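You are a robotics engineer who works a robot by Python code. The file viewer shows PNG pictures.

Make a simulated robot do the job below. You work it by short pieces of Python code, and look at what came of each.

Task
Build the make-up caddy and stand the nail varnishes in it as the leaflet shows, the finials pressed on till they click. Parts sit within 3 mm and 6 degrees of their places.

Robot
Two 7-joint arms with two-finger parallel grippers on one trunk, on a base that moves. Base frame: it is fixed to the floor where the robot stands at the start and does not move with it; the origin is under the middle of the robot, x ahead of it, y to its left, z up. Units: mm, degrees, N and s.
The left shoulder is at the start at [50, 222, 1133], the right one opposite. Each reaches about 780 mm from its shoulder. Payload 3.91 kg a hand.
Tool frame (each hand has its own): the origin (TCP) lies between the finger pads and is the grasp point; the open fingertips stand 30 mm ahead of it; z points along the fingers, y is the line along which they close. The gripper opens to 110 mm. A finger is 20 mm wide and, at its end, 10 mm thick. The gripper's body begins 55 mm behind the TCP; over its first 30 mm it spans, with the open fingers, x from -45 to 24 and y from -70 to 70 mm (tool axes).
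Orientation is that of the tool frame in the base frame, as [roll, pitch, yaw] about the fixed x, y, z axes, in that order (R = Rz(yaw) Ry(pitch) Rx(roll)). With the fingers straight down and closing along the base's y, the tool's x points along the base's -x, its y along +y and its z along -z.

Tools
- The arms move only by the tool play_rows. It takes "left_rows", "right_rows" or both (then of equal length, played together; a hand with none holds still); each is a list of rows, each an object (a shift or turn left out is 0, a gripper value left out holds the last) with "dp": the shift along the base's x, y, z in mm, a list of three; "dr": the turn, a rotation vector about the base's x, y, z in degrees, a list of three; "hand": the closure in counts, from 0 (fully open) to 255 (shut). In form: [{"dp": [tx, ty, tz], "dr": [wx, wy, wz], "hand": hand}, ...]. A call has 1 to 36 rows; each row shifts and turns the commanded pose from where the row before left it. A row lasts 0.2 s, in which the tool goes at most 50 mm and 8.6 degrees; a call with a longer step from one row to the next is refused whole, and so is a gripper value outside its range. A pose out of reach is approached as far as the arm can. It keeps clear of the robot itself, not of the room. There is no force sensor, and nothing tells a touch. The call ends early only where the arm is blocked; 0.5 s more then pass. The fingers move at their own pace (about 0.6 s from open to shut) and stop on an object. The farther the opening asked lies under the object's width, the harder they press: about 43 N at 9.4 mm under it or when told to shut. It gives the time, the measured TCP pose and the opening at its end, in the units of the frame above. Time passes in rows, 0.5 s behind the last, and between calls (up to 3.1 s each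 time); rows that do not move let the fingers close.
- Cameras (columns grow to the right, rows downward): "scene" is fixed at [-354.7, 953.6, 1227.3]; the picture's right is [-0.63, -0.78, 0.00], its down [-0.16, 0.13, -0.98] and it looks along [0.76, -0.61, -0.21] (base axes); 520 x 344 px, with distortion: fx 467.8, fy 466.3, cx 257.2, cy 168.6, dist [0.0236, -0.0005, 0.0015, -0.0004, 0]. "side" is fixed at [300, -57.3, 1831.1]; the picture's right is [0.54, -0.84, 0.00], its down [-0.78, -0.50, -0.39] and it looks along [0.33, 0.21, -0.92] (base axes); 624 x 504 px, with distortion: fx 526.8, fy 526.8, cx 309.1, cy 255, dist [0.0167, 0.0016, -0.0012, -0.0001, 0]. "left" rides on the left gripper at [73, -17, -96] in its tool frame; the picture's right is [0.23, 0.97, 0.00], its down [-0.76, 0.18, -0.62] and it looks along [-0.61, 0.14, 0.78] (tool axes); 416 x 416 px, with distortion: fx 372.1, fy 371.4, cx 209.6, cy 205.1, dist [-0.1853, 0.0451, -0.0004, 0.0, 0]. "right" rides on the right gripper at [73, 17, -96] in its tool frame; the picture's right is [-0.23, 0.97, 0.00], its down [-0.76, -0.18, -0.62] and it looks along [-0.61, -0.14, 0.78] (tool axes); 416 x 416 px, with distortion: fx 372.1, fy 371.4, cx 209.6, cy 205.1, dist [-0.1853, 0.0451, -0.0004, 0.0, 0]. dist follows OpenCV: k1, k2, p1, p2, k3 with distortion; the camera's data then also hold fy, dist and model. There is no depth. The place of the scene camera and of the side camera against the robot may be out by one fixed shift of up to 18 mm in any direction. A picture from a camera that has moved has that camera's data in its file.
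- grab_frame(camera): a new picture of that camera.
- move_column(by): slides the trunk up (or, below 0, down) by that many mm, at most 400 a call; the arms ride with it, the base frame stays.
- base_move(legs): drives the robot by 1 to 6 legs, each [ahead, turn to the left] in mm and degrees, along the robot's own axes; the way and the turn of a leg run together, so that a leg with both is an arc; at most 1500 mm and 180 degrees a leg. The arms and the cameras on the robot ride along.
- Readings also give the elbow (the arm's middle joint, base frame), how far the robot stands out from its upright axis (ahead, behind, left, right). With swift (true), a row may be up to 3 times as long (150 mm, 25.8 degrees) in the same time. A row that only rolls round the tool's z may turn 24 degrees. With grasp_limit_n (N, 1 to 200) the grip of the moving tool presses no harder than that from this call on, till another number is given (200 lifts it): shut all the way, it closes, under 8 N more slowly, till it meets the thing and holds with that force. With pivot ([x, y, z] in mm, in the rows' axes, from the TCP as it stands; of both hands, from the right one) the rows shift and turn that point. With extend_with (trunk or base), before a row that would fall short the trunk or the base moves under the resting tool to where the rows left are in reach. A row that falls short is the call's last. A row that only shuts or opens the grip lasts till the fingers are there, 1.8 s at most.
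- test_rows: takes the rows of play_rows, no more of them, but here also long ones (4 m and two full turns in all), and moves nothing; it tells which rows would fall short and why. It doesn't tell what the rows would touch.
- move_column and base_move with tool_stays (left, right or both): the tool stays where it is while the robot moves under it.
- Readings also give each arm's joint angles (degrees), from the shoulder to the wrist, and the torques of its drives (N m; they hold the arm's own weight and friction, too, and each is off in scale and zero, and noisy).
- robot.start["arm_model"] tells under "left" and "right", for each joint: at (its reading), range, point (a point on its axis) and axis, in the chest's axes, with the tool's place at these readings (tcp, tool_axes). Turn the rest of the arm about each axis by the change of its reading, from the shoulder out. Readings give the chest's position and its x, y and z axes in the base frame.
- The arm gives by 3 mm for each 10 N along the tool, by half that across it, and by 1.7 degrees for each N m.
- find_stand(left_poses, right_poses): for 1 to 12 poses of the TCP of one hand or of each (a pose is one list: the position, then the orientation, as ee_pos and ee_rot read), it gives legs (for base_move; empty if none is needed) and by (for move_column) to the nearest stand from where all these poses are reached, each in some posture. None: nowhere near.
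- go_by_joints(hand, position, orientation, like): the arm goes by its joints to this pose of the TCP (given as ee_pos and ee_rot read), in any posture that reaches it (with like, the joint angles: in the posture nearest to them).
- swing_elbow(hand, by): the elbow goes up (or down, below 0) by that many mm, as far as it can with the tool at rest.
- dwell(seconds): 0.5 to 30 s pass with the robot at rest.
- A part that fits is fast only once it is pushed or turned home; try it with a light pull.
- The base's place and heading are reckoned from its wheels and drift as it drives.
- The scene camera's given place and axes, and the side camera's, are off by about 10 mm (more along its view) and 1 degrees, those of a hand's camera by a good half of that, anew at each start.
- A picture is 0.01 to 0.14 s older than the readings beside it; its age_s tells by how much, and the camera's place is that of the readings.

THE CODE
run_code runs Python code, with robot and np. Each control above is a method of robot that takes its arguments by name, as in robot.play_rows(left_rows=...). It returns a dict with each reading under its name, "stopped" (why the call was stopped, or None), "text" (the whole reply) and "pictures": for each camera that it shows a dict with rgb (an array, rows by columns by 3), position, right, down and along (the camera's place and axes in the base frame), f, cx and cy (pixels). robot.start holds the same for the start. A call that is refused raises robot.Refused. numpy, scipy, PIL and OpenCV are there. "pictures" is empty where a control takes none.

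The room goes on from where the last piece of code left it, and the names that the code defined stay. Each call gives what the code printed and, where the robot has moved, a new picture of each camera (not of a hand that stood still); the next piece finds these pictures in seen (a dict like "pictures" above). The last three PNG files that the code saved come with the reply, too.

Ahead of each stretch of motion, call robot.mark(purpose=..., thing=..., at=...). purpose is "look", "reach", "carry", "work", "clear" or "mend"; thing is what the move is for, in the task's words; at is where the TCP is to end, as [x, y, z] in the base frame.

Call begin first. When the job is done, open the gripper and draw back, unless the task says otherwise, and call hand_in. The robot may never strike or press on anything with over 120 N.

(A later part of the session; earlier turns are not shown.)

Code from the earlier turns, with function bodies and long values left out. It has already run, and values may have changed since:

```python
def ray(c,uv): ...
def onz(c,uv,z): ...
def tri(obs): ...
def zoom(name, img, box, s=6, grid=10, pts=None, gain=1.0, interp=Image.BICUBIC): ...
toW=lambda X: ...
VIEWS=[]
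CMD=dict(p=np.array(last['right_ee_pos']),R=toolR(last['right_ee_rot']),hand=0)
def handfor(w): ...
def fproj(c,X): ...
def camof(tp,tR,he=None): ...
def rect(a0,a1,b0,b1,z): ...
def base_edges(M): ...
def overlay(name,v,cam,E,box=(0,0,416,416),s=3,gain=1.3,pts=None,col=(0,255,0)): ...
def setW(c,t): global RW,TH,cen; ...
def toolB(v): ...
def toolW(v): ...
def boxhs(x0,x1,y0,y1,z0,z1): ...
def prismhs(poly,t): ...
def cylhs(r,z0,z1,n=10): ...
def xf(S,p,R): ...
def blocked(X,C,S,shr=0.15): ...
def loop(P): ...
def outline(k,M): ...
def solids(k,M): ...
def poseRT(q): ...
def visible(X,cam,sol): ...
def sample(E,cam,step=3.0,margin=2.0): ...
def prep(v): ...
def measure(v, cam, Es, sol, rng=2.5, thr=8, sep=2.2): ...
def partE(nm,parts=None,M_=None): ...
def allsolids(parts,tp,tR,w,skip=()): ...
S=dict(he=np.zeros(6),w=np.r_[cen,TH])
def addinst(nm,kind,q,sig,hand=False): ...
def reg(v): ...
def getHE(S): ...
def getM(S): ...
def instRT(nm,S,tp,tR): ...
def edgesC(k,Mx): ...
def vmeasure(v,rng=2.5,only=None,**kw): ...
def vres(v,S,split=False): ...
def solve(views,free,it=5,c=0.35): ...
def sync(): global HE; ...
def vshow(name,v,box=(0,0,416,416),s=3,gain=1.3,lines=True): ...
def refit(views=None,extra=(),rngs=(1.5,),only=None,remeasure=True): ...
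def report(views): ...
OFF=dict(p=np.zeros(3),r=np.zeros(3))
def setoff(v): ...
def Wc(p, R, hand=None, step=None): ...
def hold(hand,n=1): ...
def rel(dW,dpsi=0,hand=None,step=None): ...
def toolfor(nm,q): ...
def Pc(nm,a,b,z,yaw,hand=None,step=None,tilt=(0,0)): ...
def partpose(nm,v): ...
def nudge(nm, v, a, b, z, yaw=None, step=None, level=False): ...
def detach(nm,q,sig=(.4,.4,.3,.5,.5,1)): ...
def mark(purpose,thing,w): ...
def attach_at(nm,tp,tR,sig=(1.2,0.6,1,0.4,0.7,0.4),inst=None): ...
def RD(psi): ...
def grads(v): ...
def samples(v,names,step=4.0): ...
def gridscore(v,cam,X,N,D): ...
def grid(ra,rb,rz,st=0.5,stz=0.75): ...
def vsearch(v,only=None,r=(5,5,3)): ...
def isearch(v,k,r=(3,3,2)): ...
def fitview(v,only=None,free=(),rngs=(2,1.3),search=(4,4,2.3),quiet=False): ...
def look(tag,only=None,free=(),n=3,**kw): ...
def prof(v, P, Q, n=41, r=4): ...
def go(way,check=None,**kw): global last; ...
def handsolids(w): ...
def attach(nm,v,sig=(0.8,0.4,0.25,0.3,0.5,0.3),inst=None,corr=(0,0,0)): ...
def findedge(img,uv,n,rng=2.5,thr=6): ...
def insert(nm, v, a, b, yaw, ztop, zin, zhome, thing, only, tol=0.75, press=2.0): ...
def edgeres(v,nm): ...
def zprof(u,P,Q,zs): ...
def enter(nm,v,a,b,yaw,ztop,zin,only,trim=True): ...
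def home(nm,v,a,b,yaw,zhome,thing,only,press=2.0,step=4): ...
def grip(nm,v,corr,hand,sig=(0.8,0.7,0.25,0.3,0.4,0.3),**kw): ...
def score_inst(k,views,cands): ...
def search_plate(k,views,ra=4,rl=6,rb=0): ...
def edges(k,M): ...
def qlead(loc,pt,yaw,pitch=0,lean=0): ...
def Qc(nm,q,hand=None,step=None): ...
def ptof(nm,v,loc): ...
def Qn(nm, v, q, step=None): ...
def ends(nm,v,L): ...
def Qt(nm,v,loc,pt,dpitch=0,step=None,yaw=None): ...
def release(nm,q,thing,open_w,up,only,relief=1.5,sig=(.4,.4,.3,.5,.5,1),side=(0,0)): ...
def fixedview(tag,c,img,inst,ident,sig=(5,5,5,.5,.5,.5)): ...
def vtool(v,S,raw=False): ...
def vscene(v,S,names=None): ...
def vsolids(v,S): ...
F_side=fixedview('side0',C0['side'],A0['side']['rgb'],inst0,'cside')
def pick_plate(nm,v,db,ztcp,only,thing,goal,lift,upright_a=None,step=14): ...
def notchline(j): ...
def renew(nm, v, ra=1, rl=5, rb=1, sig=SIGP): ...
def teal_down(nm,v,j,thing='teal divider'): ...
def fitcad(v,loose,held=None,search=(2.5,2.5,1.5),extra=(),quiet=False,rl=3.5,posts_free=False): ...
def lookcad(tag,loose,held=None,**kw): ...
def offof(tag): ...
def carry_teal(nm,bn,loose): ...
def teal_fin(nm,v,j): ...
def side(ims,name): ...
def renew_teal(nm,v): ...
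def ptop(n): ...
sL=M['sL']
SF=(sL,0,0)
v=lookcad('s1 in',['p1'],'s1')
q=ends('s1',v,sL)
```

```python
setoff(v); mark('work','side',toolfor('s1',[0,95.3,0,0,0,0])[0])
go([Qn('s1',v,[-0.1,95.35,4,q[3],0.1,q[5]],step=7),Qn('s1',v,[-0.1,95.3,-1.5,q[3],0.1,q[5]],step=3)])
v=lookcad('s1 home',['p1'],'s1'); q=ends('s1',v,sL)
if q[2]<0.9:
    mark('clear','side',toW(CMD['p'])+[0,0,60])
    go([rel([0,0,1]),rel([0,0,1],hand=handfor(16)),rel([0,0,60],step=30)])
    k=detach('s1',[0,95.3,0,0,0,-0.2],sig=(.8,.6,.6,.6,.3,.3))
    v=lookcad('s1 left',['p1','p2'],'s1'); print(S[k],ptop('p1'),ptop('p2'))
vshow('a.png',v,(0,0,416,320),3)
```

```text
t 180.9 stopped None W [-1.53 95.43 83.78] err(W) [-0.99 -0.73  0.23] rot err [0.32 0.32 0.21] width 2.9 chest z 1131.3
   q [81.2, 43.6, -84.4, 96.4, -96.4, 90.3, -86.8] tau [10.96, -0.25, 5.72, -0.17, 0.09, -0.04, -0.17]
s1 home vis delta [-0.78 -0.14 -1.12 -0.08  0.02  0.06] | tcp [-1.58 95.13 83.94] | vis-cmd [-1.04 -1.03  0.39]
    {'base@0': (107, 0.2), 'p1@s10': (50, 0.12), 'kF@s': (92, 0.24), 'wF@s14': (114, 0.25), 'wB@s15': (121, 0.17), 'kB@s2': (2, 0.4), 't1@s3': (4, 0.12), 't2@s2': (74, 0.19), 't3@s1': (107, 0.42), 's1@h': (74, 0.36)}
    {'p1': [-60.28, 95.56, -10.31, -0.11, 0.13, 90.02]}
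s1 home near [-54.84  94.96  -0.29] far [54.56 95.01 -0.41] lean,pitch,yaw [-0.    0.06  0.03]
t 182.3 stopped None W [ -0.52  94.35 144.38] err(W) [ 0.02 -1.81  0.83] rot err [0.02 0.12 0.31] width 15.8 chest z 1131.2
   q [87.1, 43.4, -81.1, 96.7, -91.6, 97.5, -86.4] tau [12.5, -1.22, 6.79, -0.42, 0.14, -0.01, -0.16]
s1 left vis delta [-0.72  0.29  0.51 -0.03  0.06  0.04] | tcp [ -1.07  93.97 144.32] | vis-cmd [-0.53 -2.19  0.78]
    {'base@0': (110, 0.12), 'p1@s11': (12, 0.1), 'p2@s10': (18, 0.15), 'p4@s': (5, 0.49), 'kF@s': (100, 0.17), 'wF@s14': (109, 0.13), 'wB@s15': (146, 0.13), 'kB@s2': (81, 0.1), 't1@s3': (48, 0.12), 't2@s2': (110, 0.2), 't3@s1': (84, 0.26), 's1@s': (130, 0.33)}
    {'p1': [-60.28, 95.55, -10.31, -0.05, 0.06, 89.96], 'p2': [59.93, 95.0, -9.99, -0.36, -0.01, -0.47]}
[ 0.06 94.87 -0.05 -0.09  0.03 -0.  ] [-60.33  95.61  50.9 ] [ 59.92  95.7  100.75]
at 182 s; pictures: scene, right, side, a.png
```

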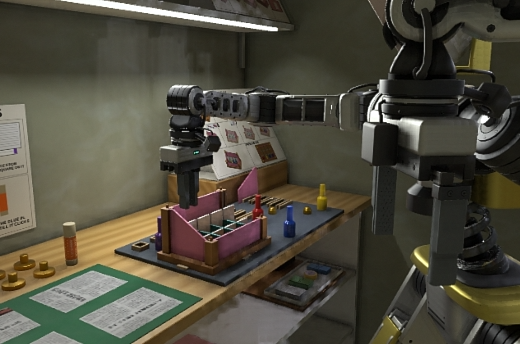

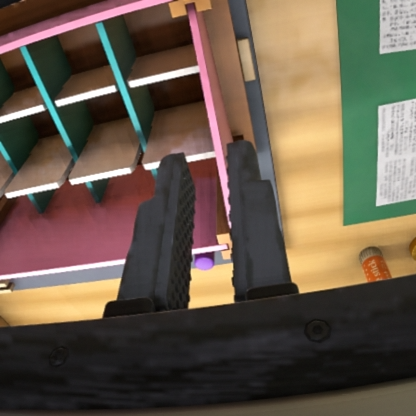

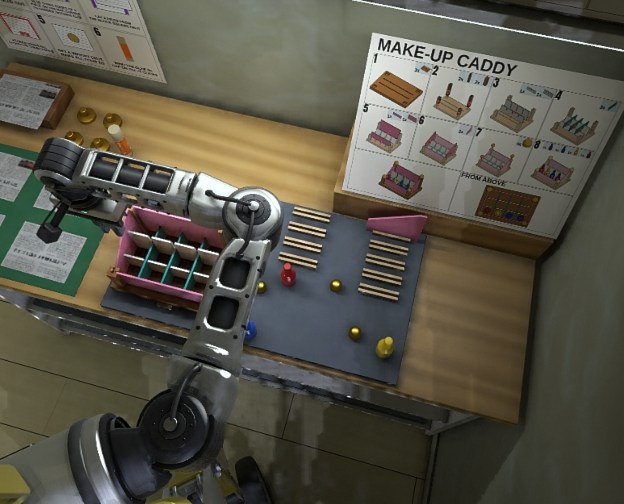

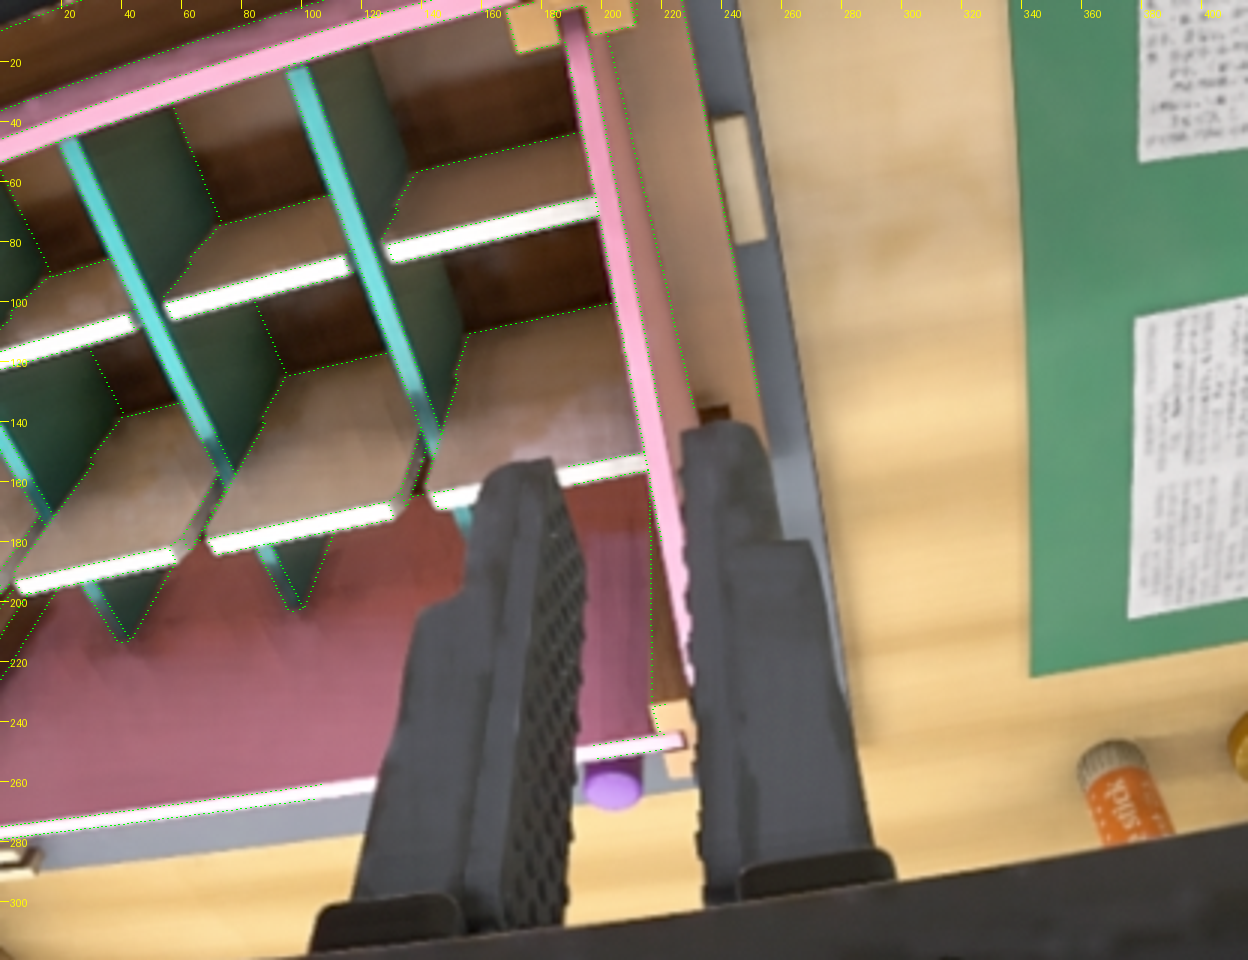

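```python
mark('reach','side',[185.6,-400.6,70])
setoff(v)
go([Wc([-4,-30,146],0,step=42)])
v=lookcad('pass right',['p3','p4','wF','wB'],None); print(ptop('p3'),ptop('p4'))
vshow('a.png',v,(0,0,416,320),3)
```

```text
t 183.4 stopped None W [ -4.04 -28.04 146.58] err(W) [-0.57 -0.23  1.36] rot err [ 0.11 -0.12  0.32] width 15.8 chest z 1131.2
   q [84.7, 67.9, -78.2, 116.5, -88.8, 96.9, -90.8] tau [8.72, -0.52, 5.86, -0.47, 0.16, 0.08, -0.06]
pass right vis delta [-0.69 -1.04 -0.69  0.09 -0.    0.08] | tcp [ -3.58 -29.97 145.71] | vis-cmd [-0.12 -2.16  0.49]
    {'base@0': (174, 0.15), 'p2@s10': (17, 0.58), 'p3@s1': (50, 0.11), 'p4@s1': (36, 0.16), 'kF@s': (59, 0.21), 'wF@s15': (182, 0.09), 'wB@s16': (169, 0.11), 'kB@s2': (96, 0.1), 't1@s3': (122, 0.41), 't2@s2': (51, 0.31), 't3@s1': (83, 0.33), 's1@s': (11, 0.59)}
    {'p3': [-60.1, -94.99, -10.27, -0.48, 0.04, -180.03], 'p4': [60.15, -95.5, -9.94, 0.13, 0.28, -90.2], 'wF': [-20.46, -0.35, -10.83, -0.38, 0.03, -90.12], 'wB': [20.31, -0.38, -10.77, 0.85, 0.03, -90.06]}
[-60.14 -95.51  50.93] [ 59.91 -96.04 100.8 ]
at 183 s; pictures: scene, right, side, a.png
```

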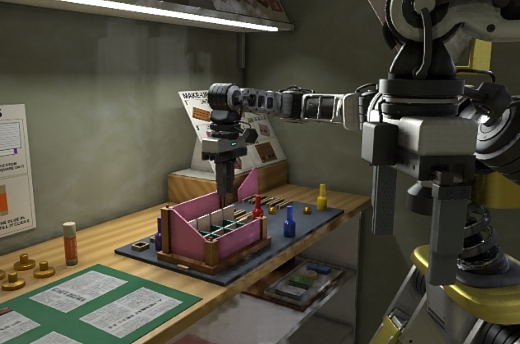

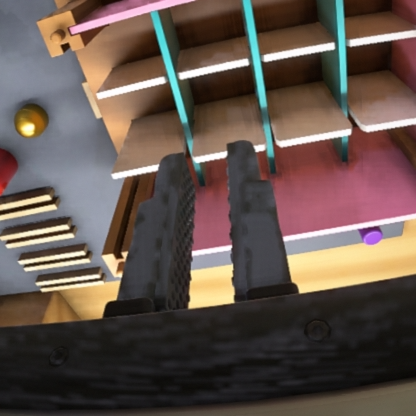

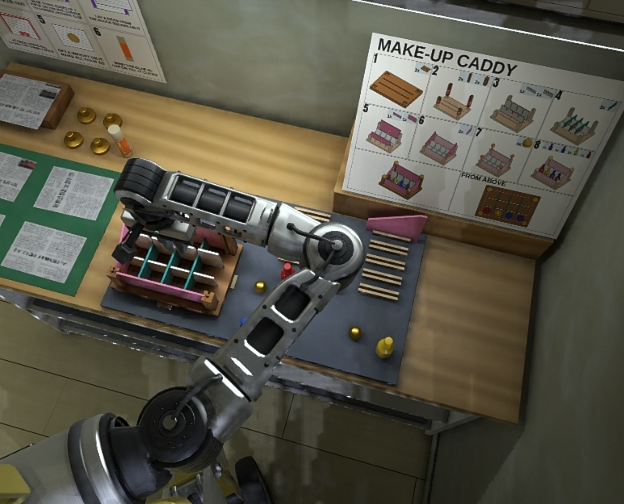

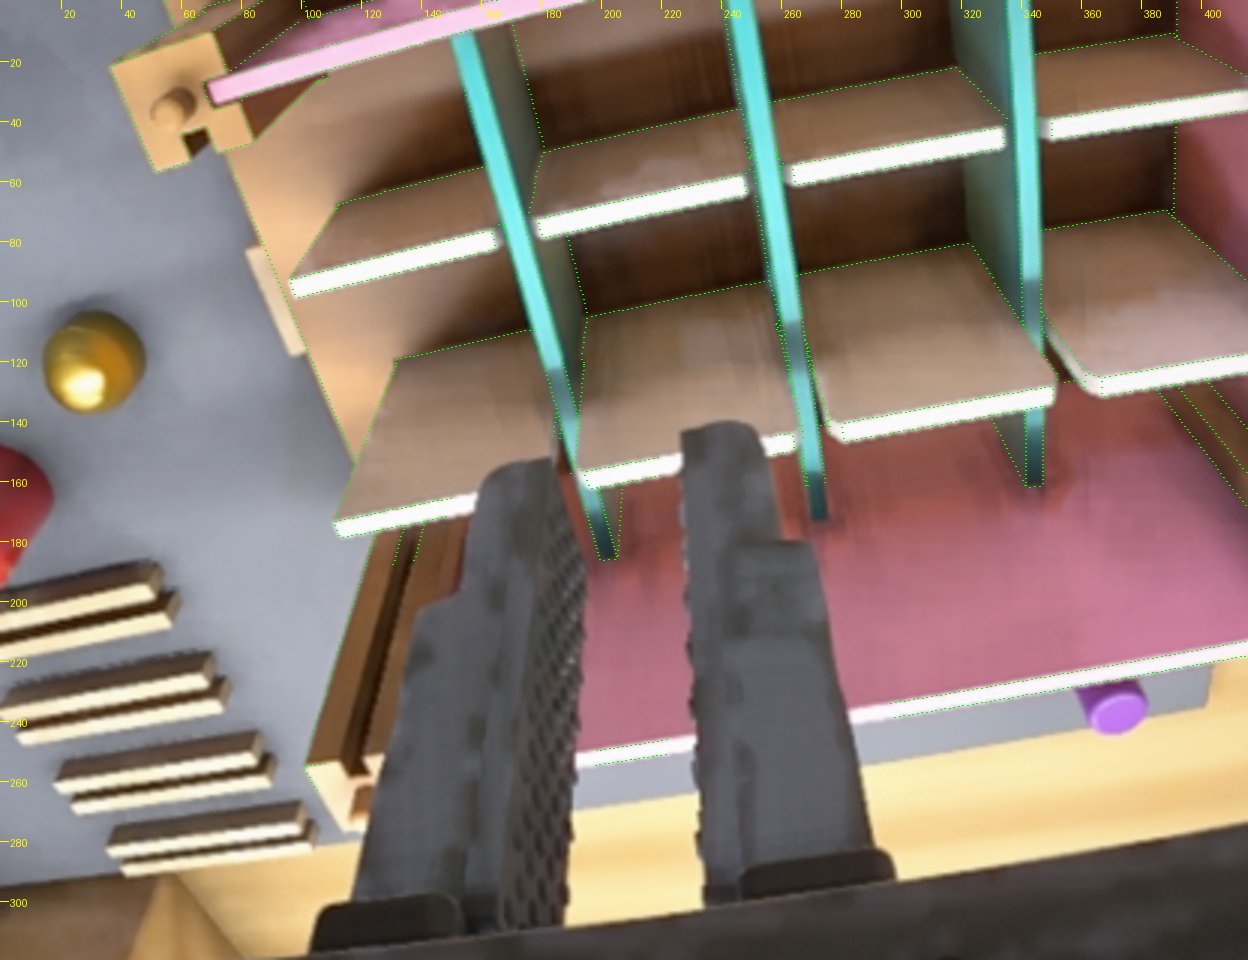

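```python
def vcam(w): return vscene(w,S)[2]
def V(tag): return [x for x in VIEWS if x['tag']==tag][-1]
c1,c2,c3=vcam(V('over s1')),vcam(V('s1 lifted')),vcam(V('kB lifted'))
side([zoom(None,V('over s1')['cam']['rgb'],(340,140,416,240),6,10),zoom(None,V('s1 lifted')['cam']['rgb'],(340,100,416,200),6,10),zoom(None,V('at s1')['cam']['rgb'],(340,160,416,260),6,10)],'a.png')
```

```text
at 183 s; pictures: a.png
```

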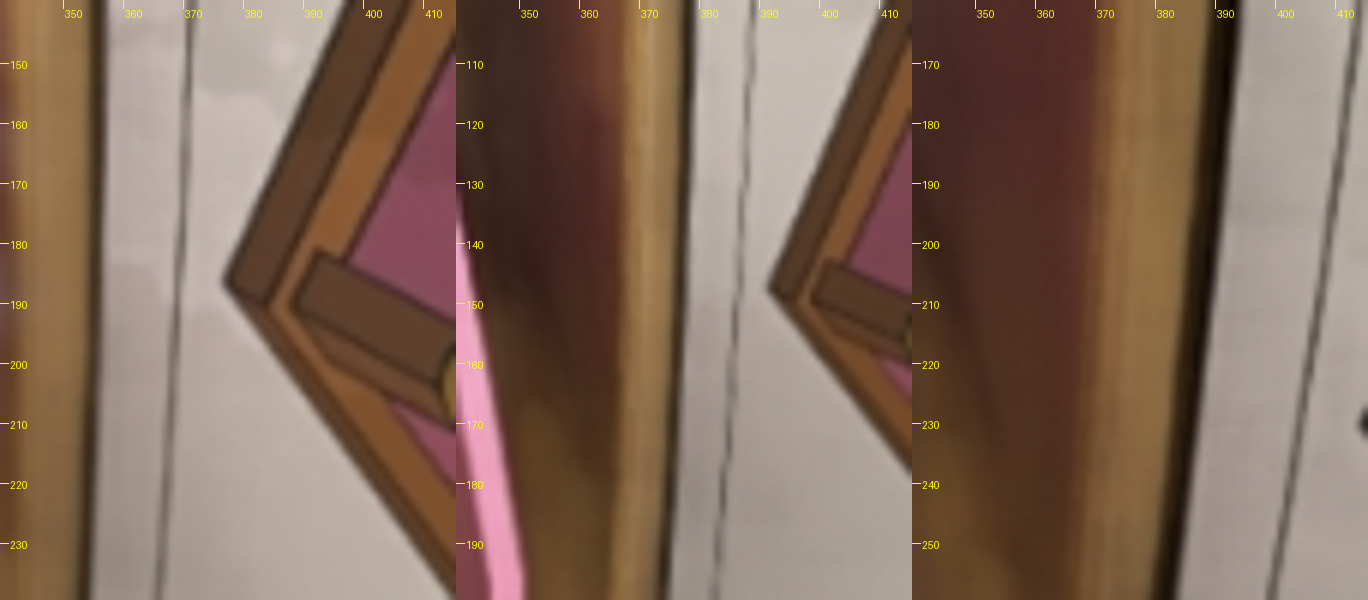

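```python
print(tri([(c1,(376.6,186.3)),(c2,(391.5,147.3))]))
print(tri([(c1,(392.2,181)),(c2,(401.5,142.5))]))
c4=vcam(V('at s1'))
# leaflet's lower edge: planes through two views
def edge_az(obs):
    A=[];b=[]
    for c,uv in obs:
        d=ray(c,uv)[0]; n=np.array([d[2],-d[0]]); n/=np.linalg.norm(n); A.append(n); b.append(n@c['position'][[0,2]])
    return np.linalg.lstsq(np.array(A),np.array(b),rcond=None)[0]
print(edge_az([(c1,(356.3,190)),(c2,(377.8,150)),(c4,(389.3,210))]))
vshow('a.png',V('kB lifted'),(260,100,416,320),5,lines=False)
```

```text
(array([ 220.92, -411.91,   82.84]), [array([-0.68, -0.26]), array([0.43, 0.15])])
(array([ 223.95, -404.51,   90.28]), [array([-0.72, -0.18]), array([0.44, 0.1 ])])
[217.61  67.82]
at 183 s; pictures: a.png
```

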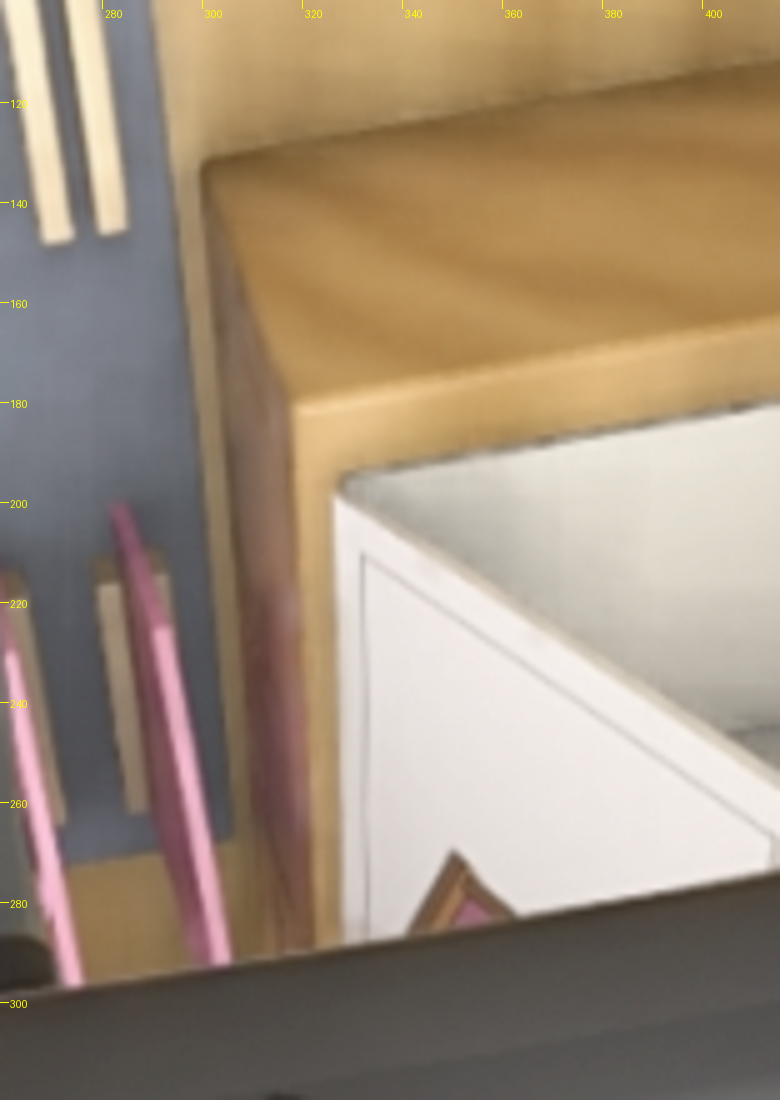

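```python
c5=vcam(V('over kB'))
side([zoom(None,V('over kB')['cam']['rgb'],(280,220,416,300),6,10)],'a.png')
for zz in (66,69,72):
    P=onz(c3,(326.7,198),zz); P=np.array(P).ravel()
    d=ray(c3,(415,257.5))[0]; t=(P[1]-c3['position'][1])/d[1]; Q=c3['position']+t*d
    print(P,Q,(Q[0]-P[0])/(Q[2]-P[2]), 'a at z=125:',P[0]+(Q[0]-P[0])/(Q[2]-P[2])*(125-P[2]))
print(type(F_side), F_side.keys() if hasattr(F_side,'keys') else '')
```

```text
[ 217.75 -287.3    66.  ] [ 263.75 -287.3   147.19] 0.5665982987453958 a at z=125: 251.17816112630223
[ 217.11 -284.75   69.  ] [ 262.56 -284.75  149.22] 0.5665982987453957 a at z=125: 248.8353065843268
[ 216.46 -282.19   72.  ] [ 261.36 -282.19  151.25] 0.5665982987453956 a at z=125: 246.49245204235135
<class 'dict'> dict_keys(['tag', 'fixed', 'cam', 'intr', 'cp', 'cR', 'id', 'inst', 'w', 'lin', 'm'])
at 183 s; pictures: a.png
```

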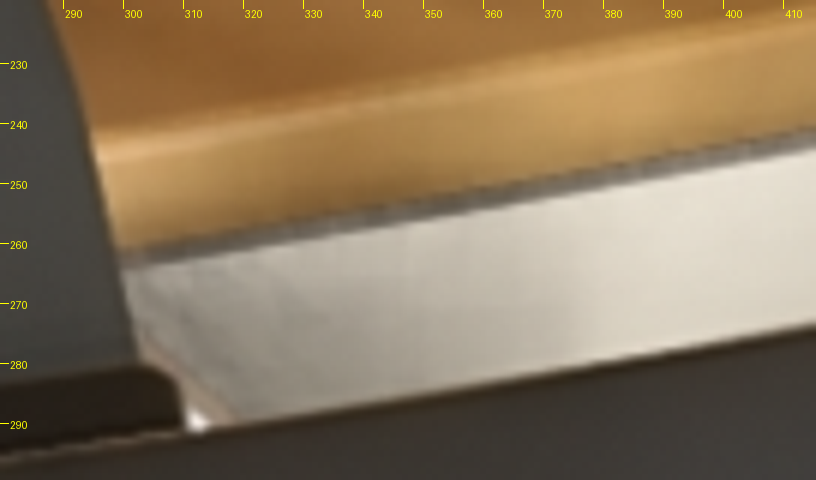

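```python
offof('over s1')
go([Wc([30,-160,144],-28,step=47),Wc([160,-355,122],-84,step=47),Wc([185.5,-396,105],-90,step=28),Wc([188,-400.6,98],-90,step=9)])
v=look('over s2',only=['s2'],search=(2,2,1.5))
vshow('a.png',v,(0,0,416,320),3)
```

```text
t 186.6 stopped None W [ 186.01 -402.64   96.78] err(W) [-2.01 -1.06 -0.54] rot err [ 0.18 -0.16  0.07] width 15.8 chest z 1131.4
   q [73.8, 92.3, -79.3, 58.5, -86.5, 85.6, -83.2] tau [4.58, 3.09, 5.37, -0.07, 0.23, -0.13, -0.04]
over s2 vis delta [ 0.61 -0.23  0.28 -0.01 -0.02 -0.02] | tcp [ 187.57 -401.58   96.6 ] | vis-cmd [-0.45 -0.   -0.72]
    {'s2@0': (108, 0.4)}
at 187 s; pictures: scene, right, side, a.png
```

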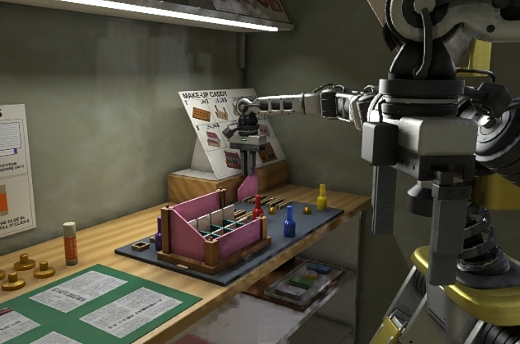

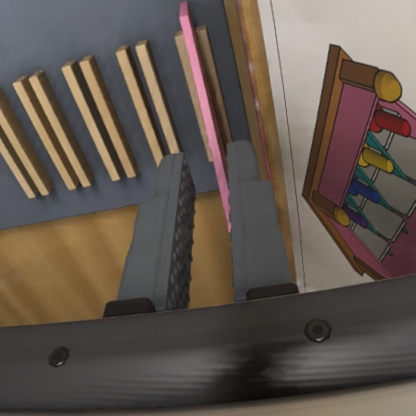

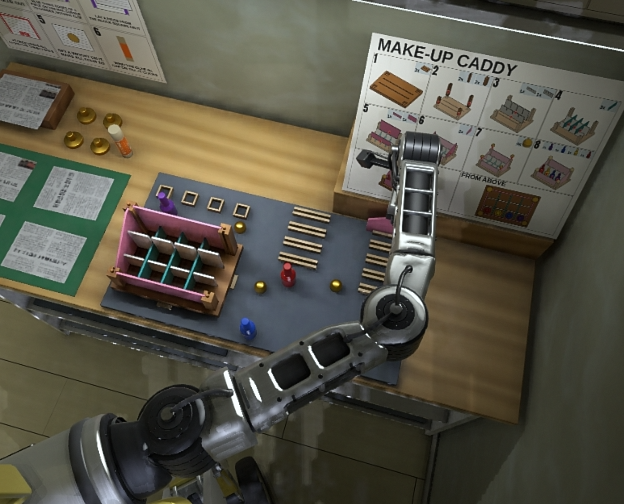

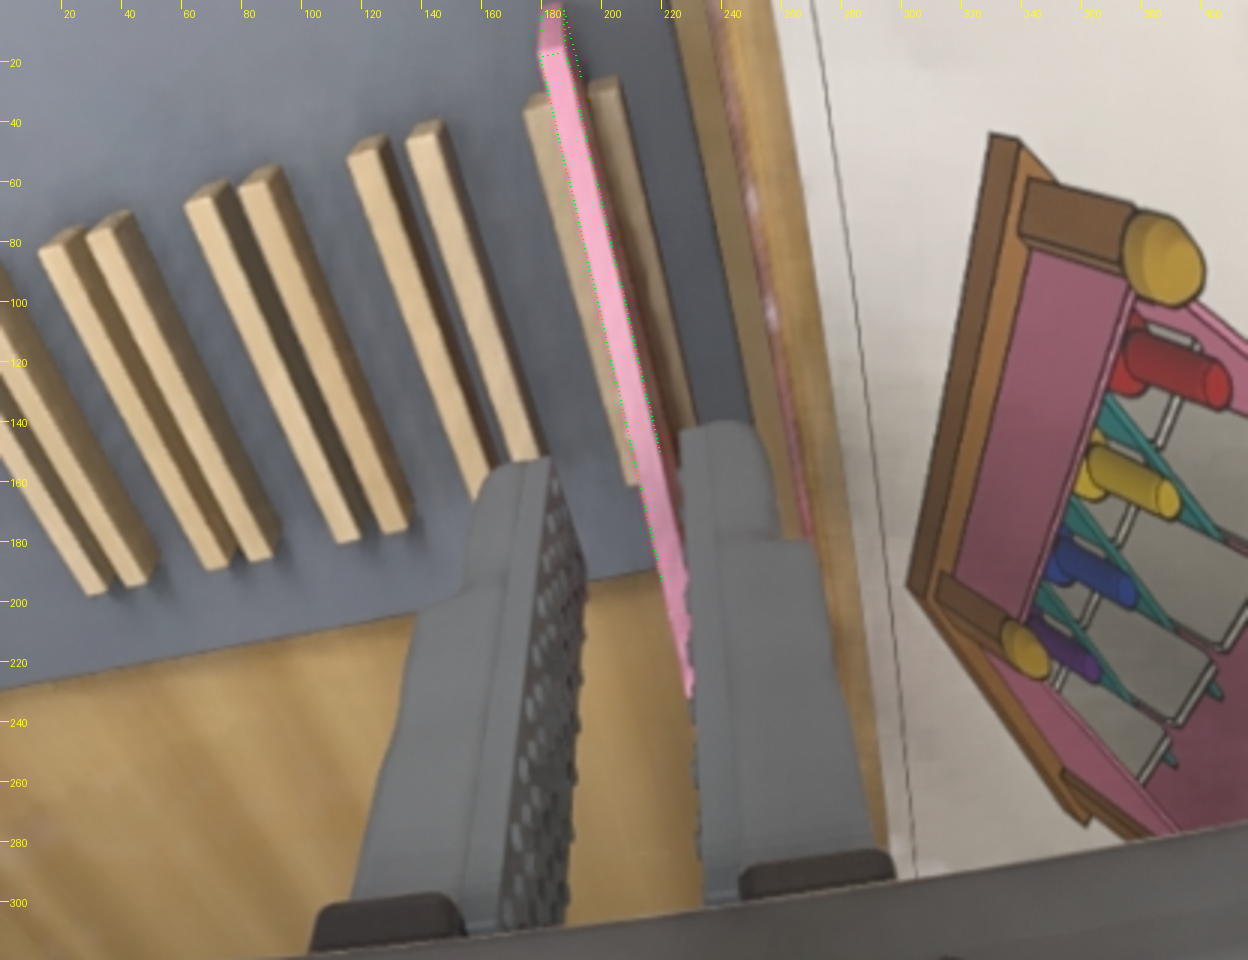

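```python
v=pick_plate('s2',v,3.5,70.5,['s2'],'side',[-3,-95,86],[[-10,8,60],[-45,45,115]],upright_a=185.6)
vshow('a.png',v,(0,0,416,320),3)
```

```text
t 187.4 stopped None W [ 188.37 -399.74   71.08] err(W) [ 0.69  0.41 -0.14] rot err [ 0.22 -0.19 -0.15] width 15.8 chest z 1131.4
   q [70.8, 91.4, -81.9, 57.9, -83.6, 80.8, -83.2] tau [5.39, 4.03, 5.51, -0.91, 0.14, 0.05, -0.05]
at s2 vis delta [ 0.4  -0.11  0.52 -0.   -0.02 -0.03] | tcp [ 188.59 -399.69   70.3 ] | vis-cmd [ 0.91  0.46 -0.92]
    {'s2@0': (136, 0.46)}
t 188.1 stopped None W [ 185.01 -400.92   69.88] err(W) [ 0.72 -0.77 -1.34] rot err [ 0.22 -0.19 -0.05] width 2.5 chest z 1131.4
   q [70.6, 92.2, -82.0, 59.2, -83.4, 80.5, -82.8] tau [4.65, 3.43, 5.48, -1.07, 0.18, 0.01, -0.12]
seen in hand [ -4.19   0.41  86.19 180.     0.15 179.88]
t 190.0 stopped None W [ 139.6  -355.89  184.08] err(W) [ 0.31 -0.74 -2.14] rot err [ 0.22 -0.19 -0.05] width 2.5 chest z 1131.4
   q [77.2, 99.7, -66.7, 79.9, -89.7, 100.8, -68.6] tau [3.93, 1.8, 6.49, -0.31, 0.07, 0.04, 0.0]
s2 lifted vis delta [ 0.  0.  0. -0. -0.  0.] | tcp [ 138.89 -355.65  184.26] | vis-cmd [-0.4  -0.5  -1.96]
    {'s2@h': (126, 0.1)}
[ -3.71   0.42  86.25 180.18   0.18 179.87]
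at 190 s; pictures: scene, right, side, a.png
```

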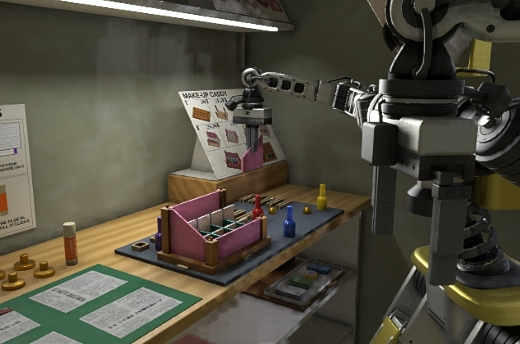

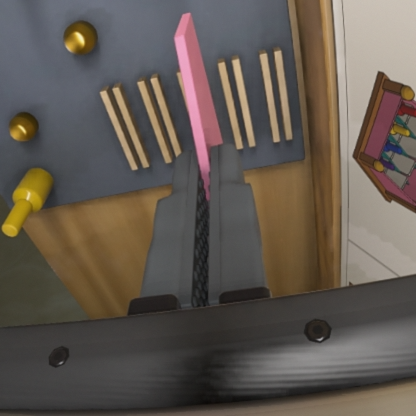

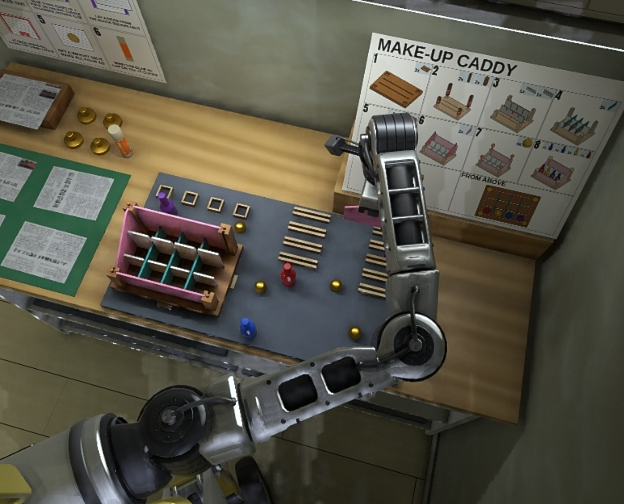

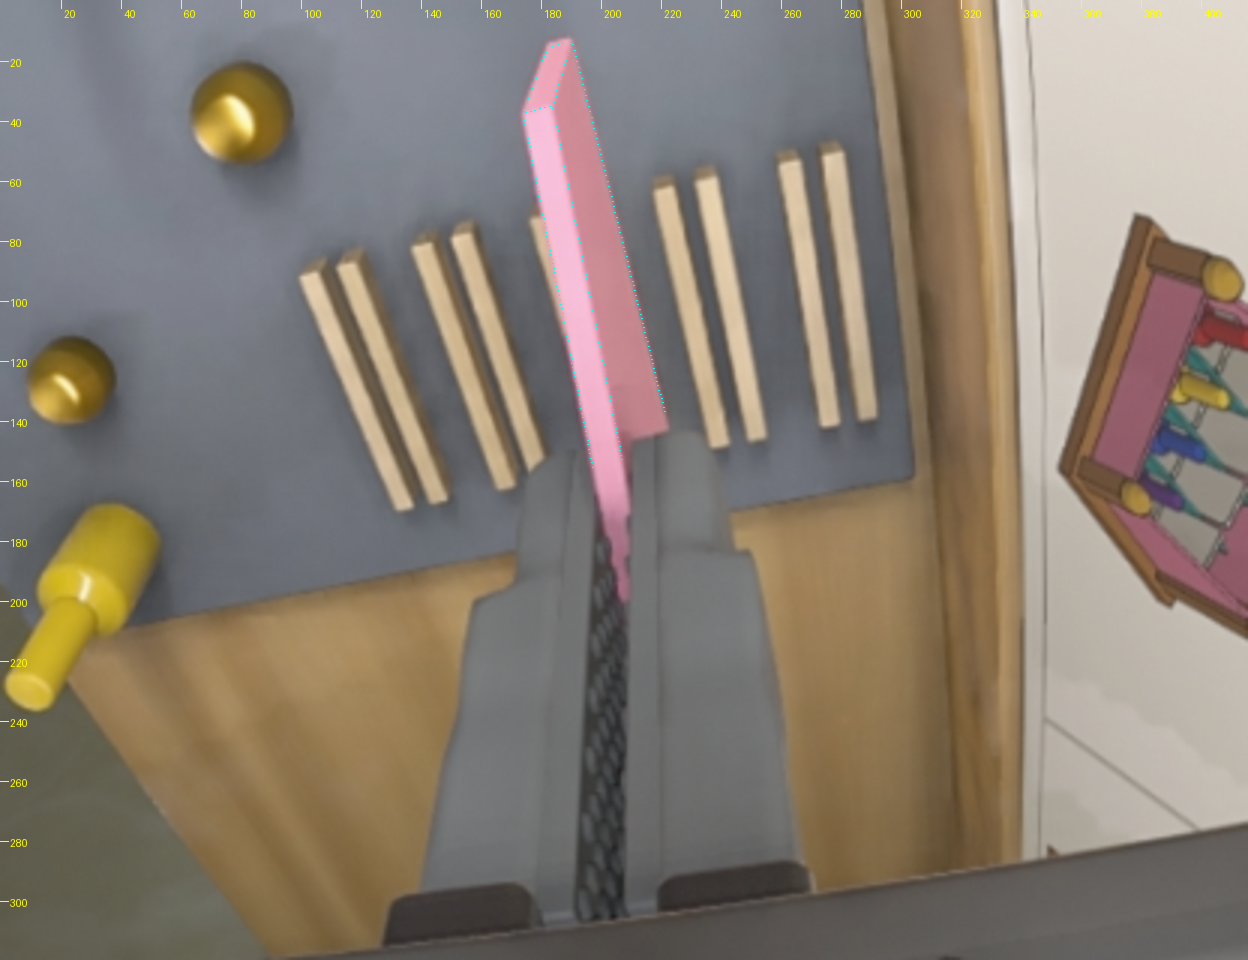

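```python
OFF['p']=np.array([-0.8,-0.8,-0.3]); OFF['r']=np.array([0,0.1,0.])
go([Pc('s2',55,-270,107,-55,step=45),Pc('s2',-5,-135,109,-6,step=45),Pc('s2',-4,-96.5,107.5,-0.25,step=22)])
v=lookcad('s2 hover',['p3'],'s2'); q=ends('s2',v,sL); print(ptop('p4'),ptop('p3'),S['s2@h'])
vshow('a.png',v,(0,0,416,320),3)
```

```text
t 193.9 stopped None W [ -4.7  -97.64 192.68] err(W) [ 1.95 -1.82 -1.38] rot err [-0.22  0.12 -0.11] width 2.5 chest z 1133.0
   q [81.1, 79.4, -64.4, 121.2, -82.3, 105.5, -96.4] tau [7.19, 0.66, 6.15, -0.83, 0.22, -0.03, -0.13]
s2 hover vis delta [-0.76 -0.89  0.04 -0.02  0.02  0.13] | tcp [ -5.55 -97.49 193.51] | vis-cmd [ 1.09 -1.67 -0.55]
    {'base@0': (77, 0.15), 'p3@s2': (3, 0.04), 'p4@s1': (12, 0.52), 'wF@s15': (104, 0.08), 'wB@s16': (122, 0.17), 'kB@s2': (128, 0.15), 't1@s3': (80, 0.31), 't2@s2': (77, 0.24), 't3@s1': (9, 0.26), 's2@h': (121, 0.18)}
    {'p3': [-60.1, -94.99, -10.27, -0.48, 0.06, -180.02]}
s2 hover near [-56.75 -97.26 107.31] far [ 52.65 -97.72 107.17] lean,pitch,yaw [ 0.08  0.07 -0.24]
[ 59.91 -96.04 100.8 ] [-60.17 -95.51  50.93] [ -3.87   0.47  86.26 180.37   0.17 179.82]
at 194 s; pictures: scene, right, side, a.png
```

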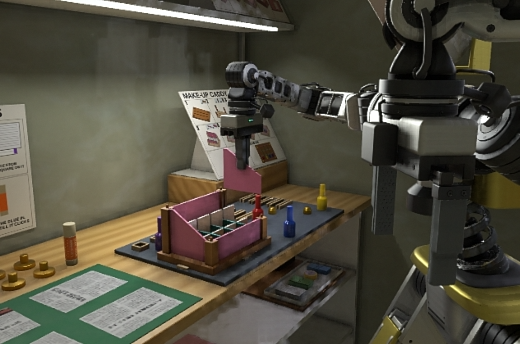

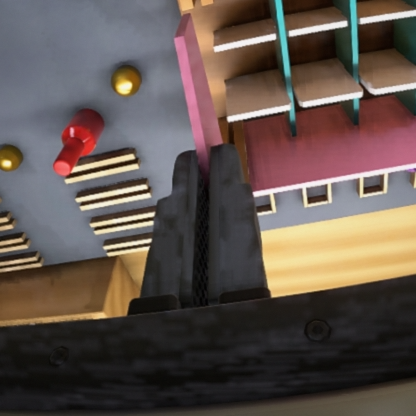

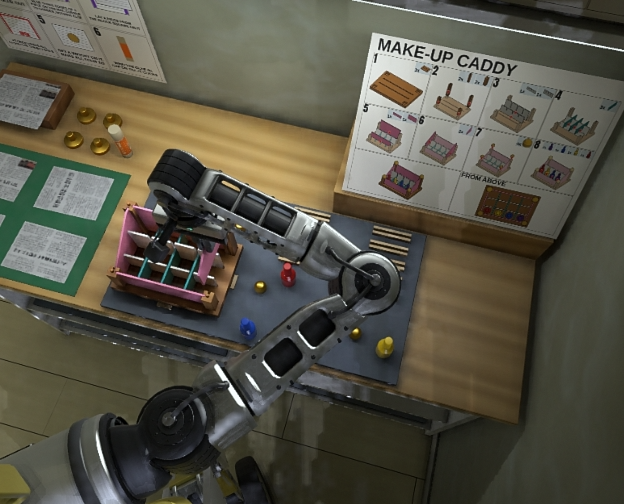

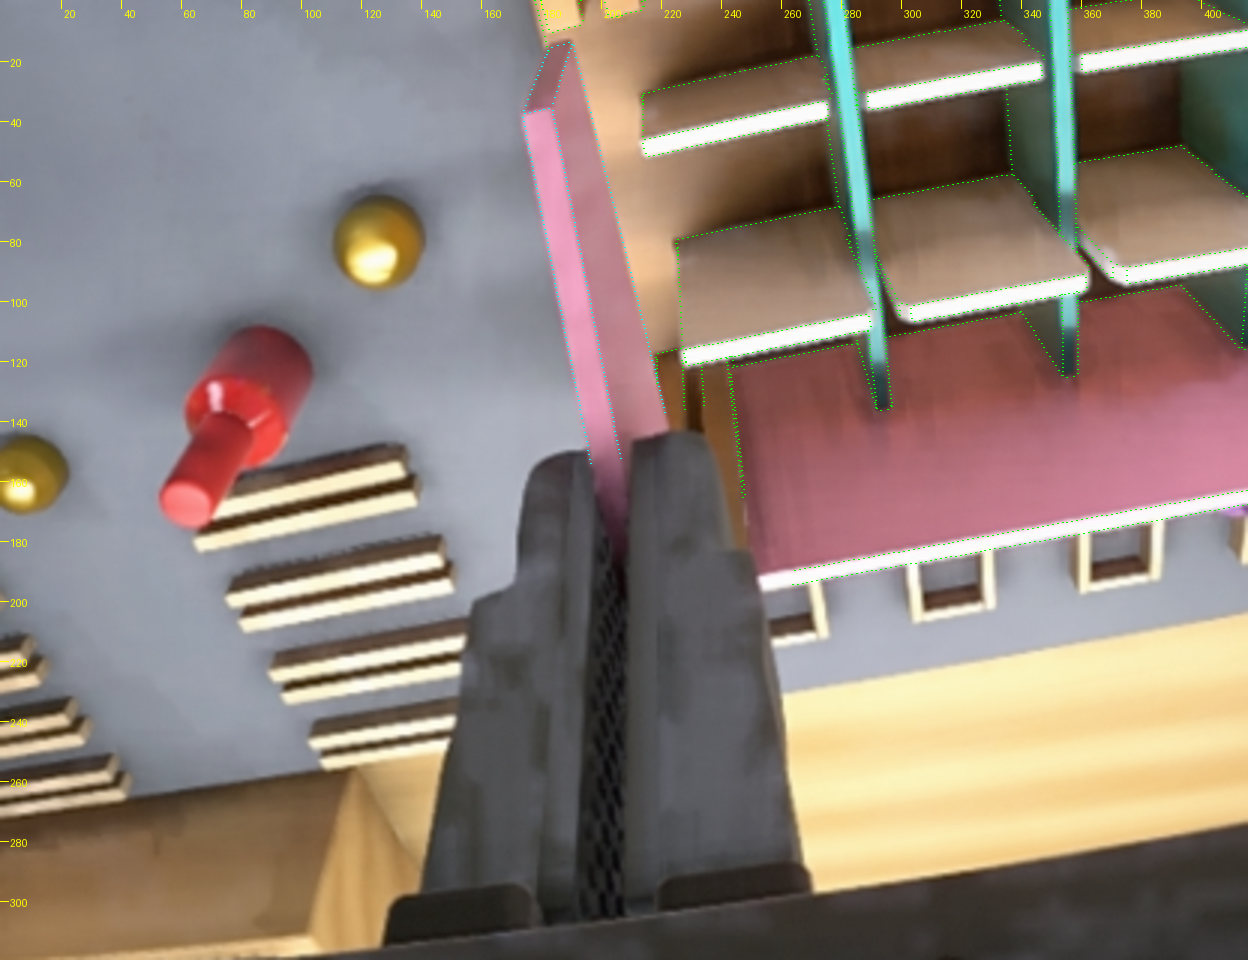

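```python
go([Qn('s2',v,qlead(SF,(52.8,-96.05,103.3),q[5],q[4],q[3]),step=3)])
v=lookcad('s2 low',[],'s2'); q=ends('s2',v,sL)
```

```text
t 194.5 stopped None W [ -5.06 -94.66 190.88] err(W) [ 1.44 -0.52  0.69] rot err [-0.22  0.12 -0.11] width 2.5 chest z 1133.0
   q [80.8, 79.2, -64.6, 121.2, -82.6, 105.2, -96.2] tau [7.45, -0.22, 5.84, -1.16, 0.08, -0.07, -0.09]
s2 low vis delta [-0.43 -2.    0.96 -0.02  0.03  0.08] | tcp [ -5.51 -95.62 190.78] | vis-cmd [ 0.99 -1.47  0.59]
    {'base@0': (79, 0.2), 'p3@s2': (6, 0.1), 'p4@s1': (10, 0.5), 'wF@s15': (104, 0.08), 'wB@s16': (124, 0.17), 'kB@s2': (127, 0.15), 't1@s3': (78, 0.38), 't2@s2': (79, 0.24), 't3@s1': (9, 0.33), 's2@h': (123, 0.14)}
    {}
s2 low near [-56.68 -95.55 104.58] far [ 52.72 -96.02 104.44] lean,pitch,yaw [-0.02  0.07 -0.25]
at 195 s; pictures: scene, side
```

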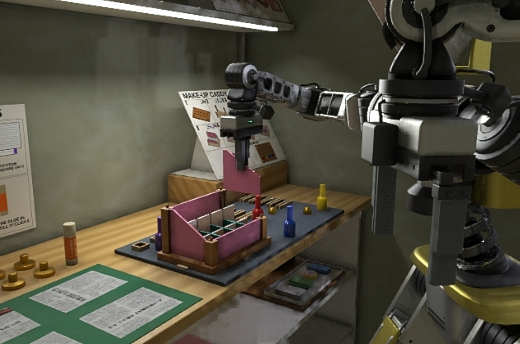

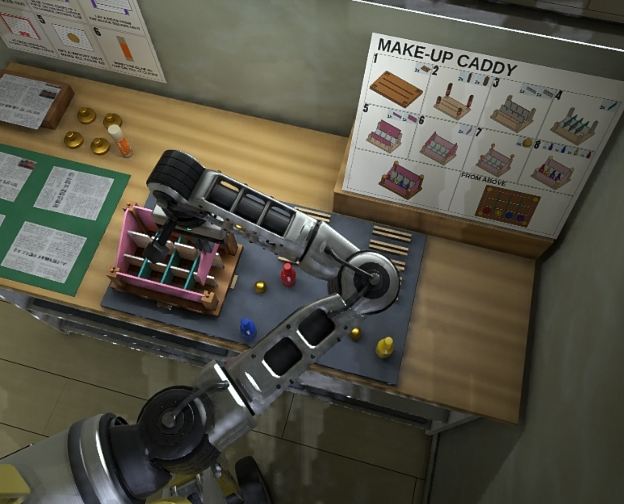

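```python
go([rel([0.2,0,-8],step=2.0)])
v=lookcad('s2 corner',[],'s2'); q=ends('s2',v,sL); print(S['s2@h'])
```

```text
t 195.8 stopped None W [ -6.64 -94.34 182.18] err(W) [-0.34 -0.19 -0.01] rot err [-0.22  0.12 -0.01] width 2.5 chest z 1133.0
   q [79.7, 79.6, -65.2, 121.8, -83.5, 103.7, -96.3] tau [7.37, 0.94, 5.53, -0.33, 0.12, -0.06, -0.08]
s2 corner vis delta [-0.73 -2.27  1.16 -0.04  0.03  0.12] | tcp [ -6.45 -95.7  182.21] | vis-cmd [-0.16 -1.56  0.02]
    {'base@0': (84, 0.14), 'p3@s2': (5, 0.48), 'p4@s1': (6, 0.37), 'wF@s15': (107, 0.12), 'wB@s16': (90, 0.18), 'kB@s2': (96, 0.13), 't1@s3': (89, 0.41), 't2@s2': (84, 0.31), 't3@s1': (9, 0.31), 's2@h': (124, 0.19)}
    {}
s2 corner near [-57.57 -95.49  95.94] far [ 51.83 -95.95  95.92] lean,pitch,yaw [ 0.06  0.01 -0.24]
[ -3.88   0.45  86.26 180.36   0.18 179.84]
at 196 s; pictures: scene, right, side
```

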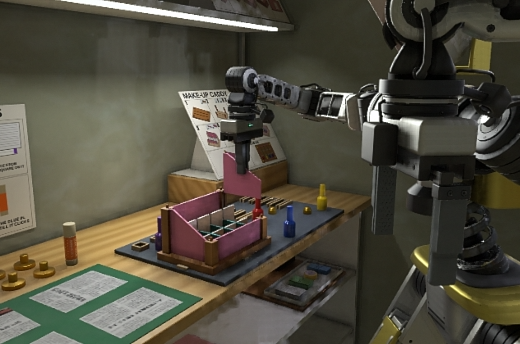

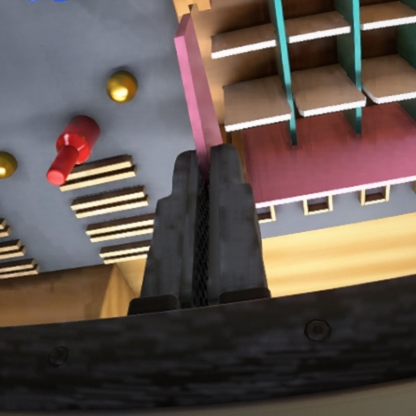

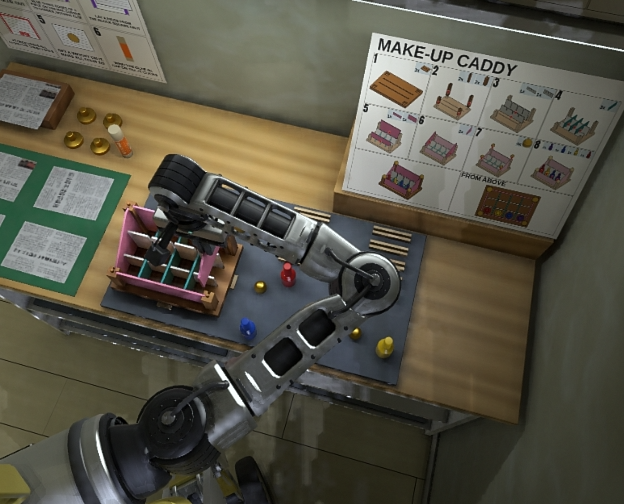

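```python
go([Qn('s2',v,[-0.7,-95.7,88,q[3],q[4],q[5]],step=4.2),Qn('s2',v,[-0.4,-95.6,54.5,q[3],q[4],q[5]],step=9)])
v=lookcad('s2 mid',['p3'],'s2'); q=ends('s2',v,sL); print(S['s2@h'],ptop('p3'))
side([vshow(None,v,(150,0,230,70),8),vshow(None,v,(150,0,230,70),8,lines=False)],'a.png')
```

```text
t 197.5 stopped None W [ -3.29 -95.05 140.18] err(W) [ 0.54 -1.03 -0.58] rot err [-0.22  0.12 -0.11] width 2.5 chest z 1133.0
   q [74.0, 80.9, -68.3, 122.5, -88.7, 96.6, -97.6] tau [7.08, 1.11, 5.75, -0.38, 0.04, -0.08, -0.07]
s2 mid vis delta [-0.46 -0.77 -1.81 -0.03 -0.07  0.16] | tcp [ -3.15 -96.16 138.39] | vis-cmd [ 0.68 -2.13 -2.37]
    {'base@0': (88, 0.16), 'p3@s3': (16, 0.2), 'wF@s15': (112, 0.15), 'wB@s16': (126, 0.16), 'kB@s2': (84, 0.06), 't1@s3': (106, 0.41), 't2@s2': (97, 0.29), 's2@h': (125, 0.15)}
    {'p3': [-60.1, -95.05, -10.27, -0.77, -0.02, -180.09]}
s2 mid near [-54.33 -95.88  52.15] far [ 55.07 -96.26  52.1 ] lean,pitch,yaw [ 0.1   0.03 -0.2 ]
[ -3.82   0.44  86.25 180.32   0.17 179.83] [-60.08 -95.87  50.93]
at 197 s; pictures: scene, right, side, a.png
```

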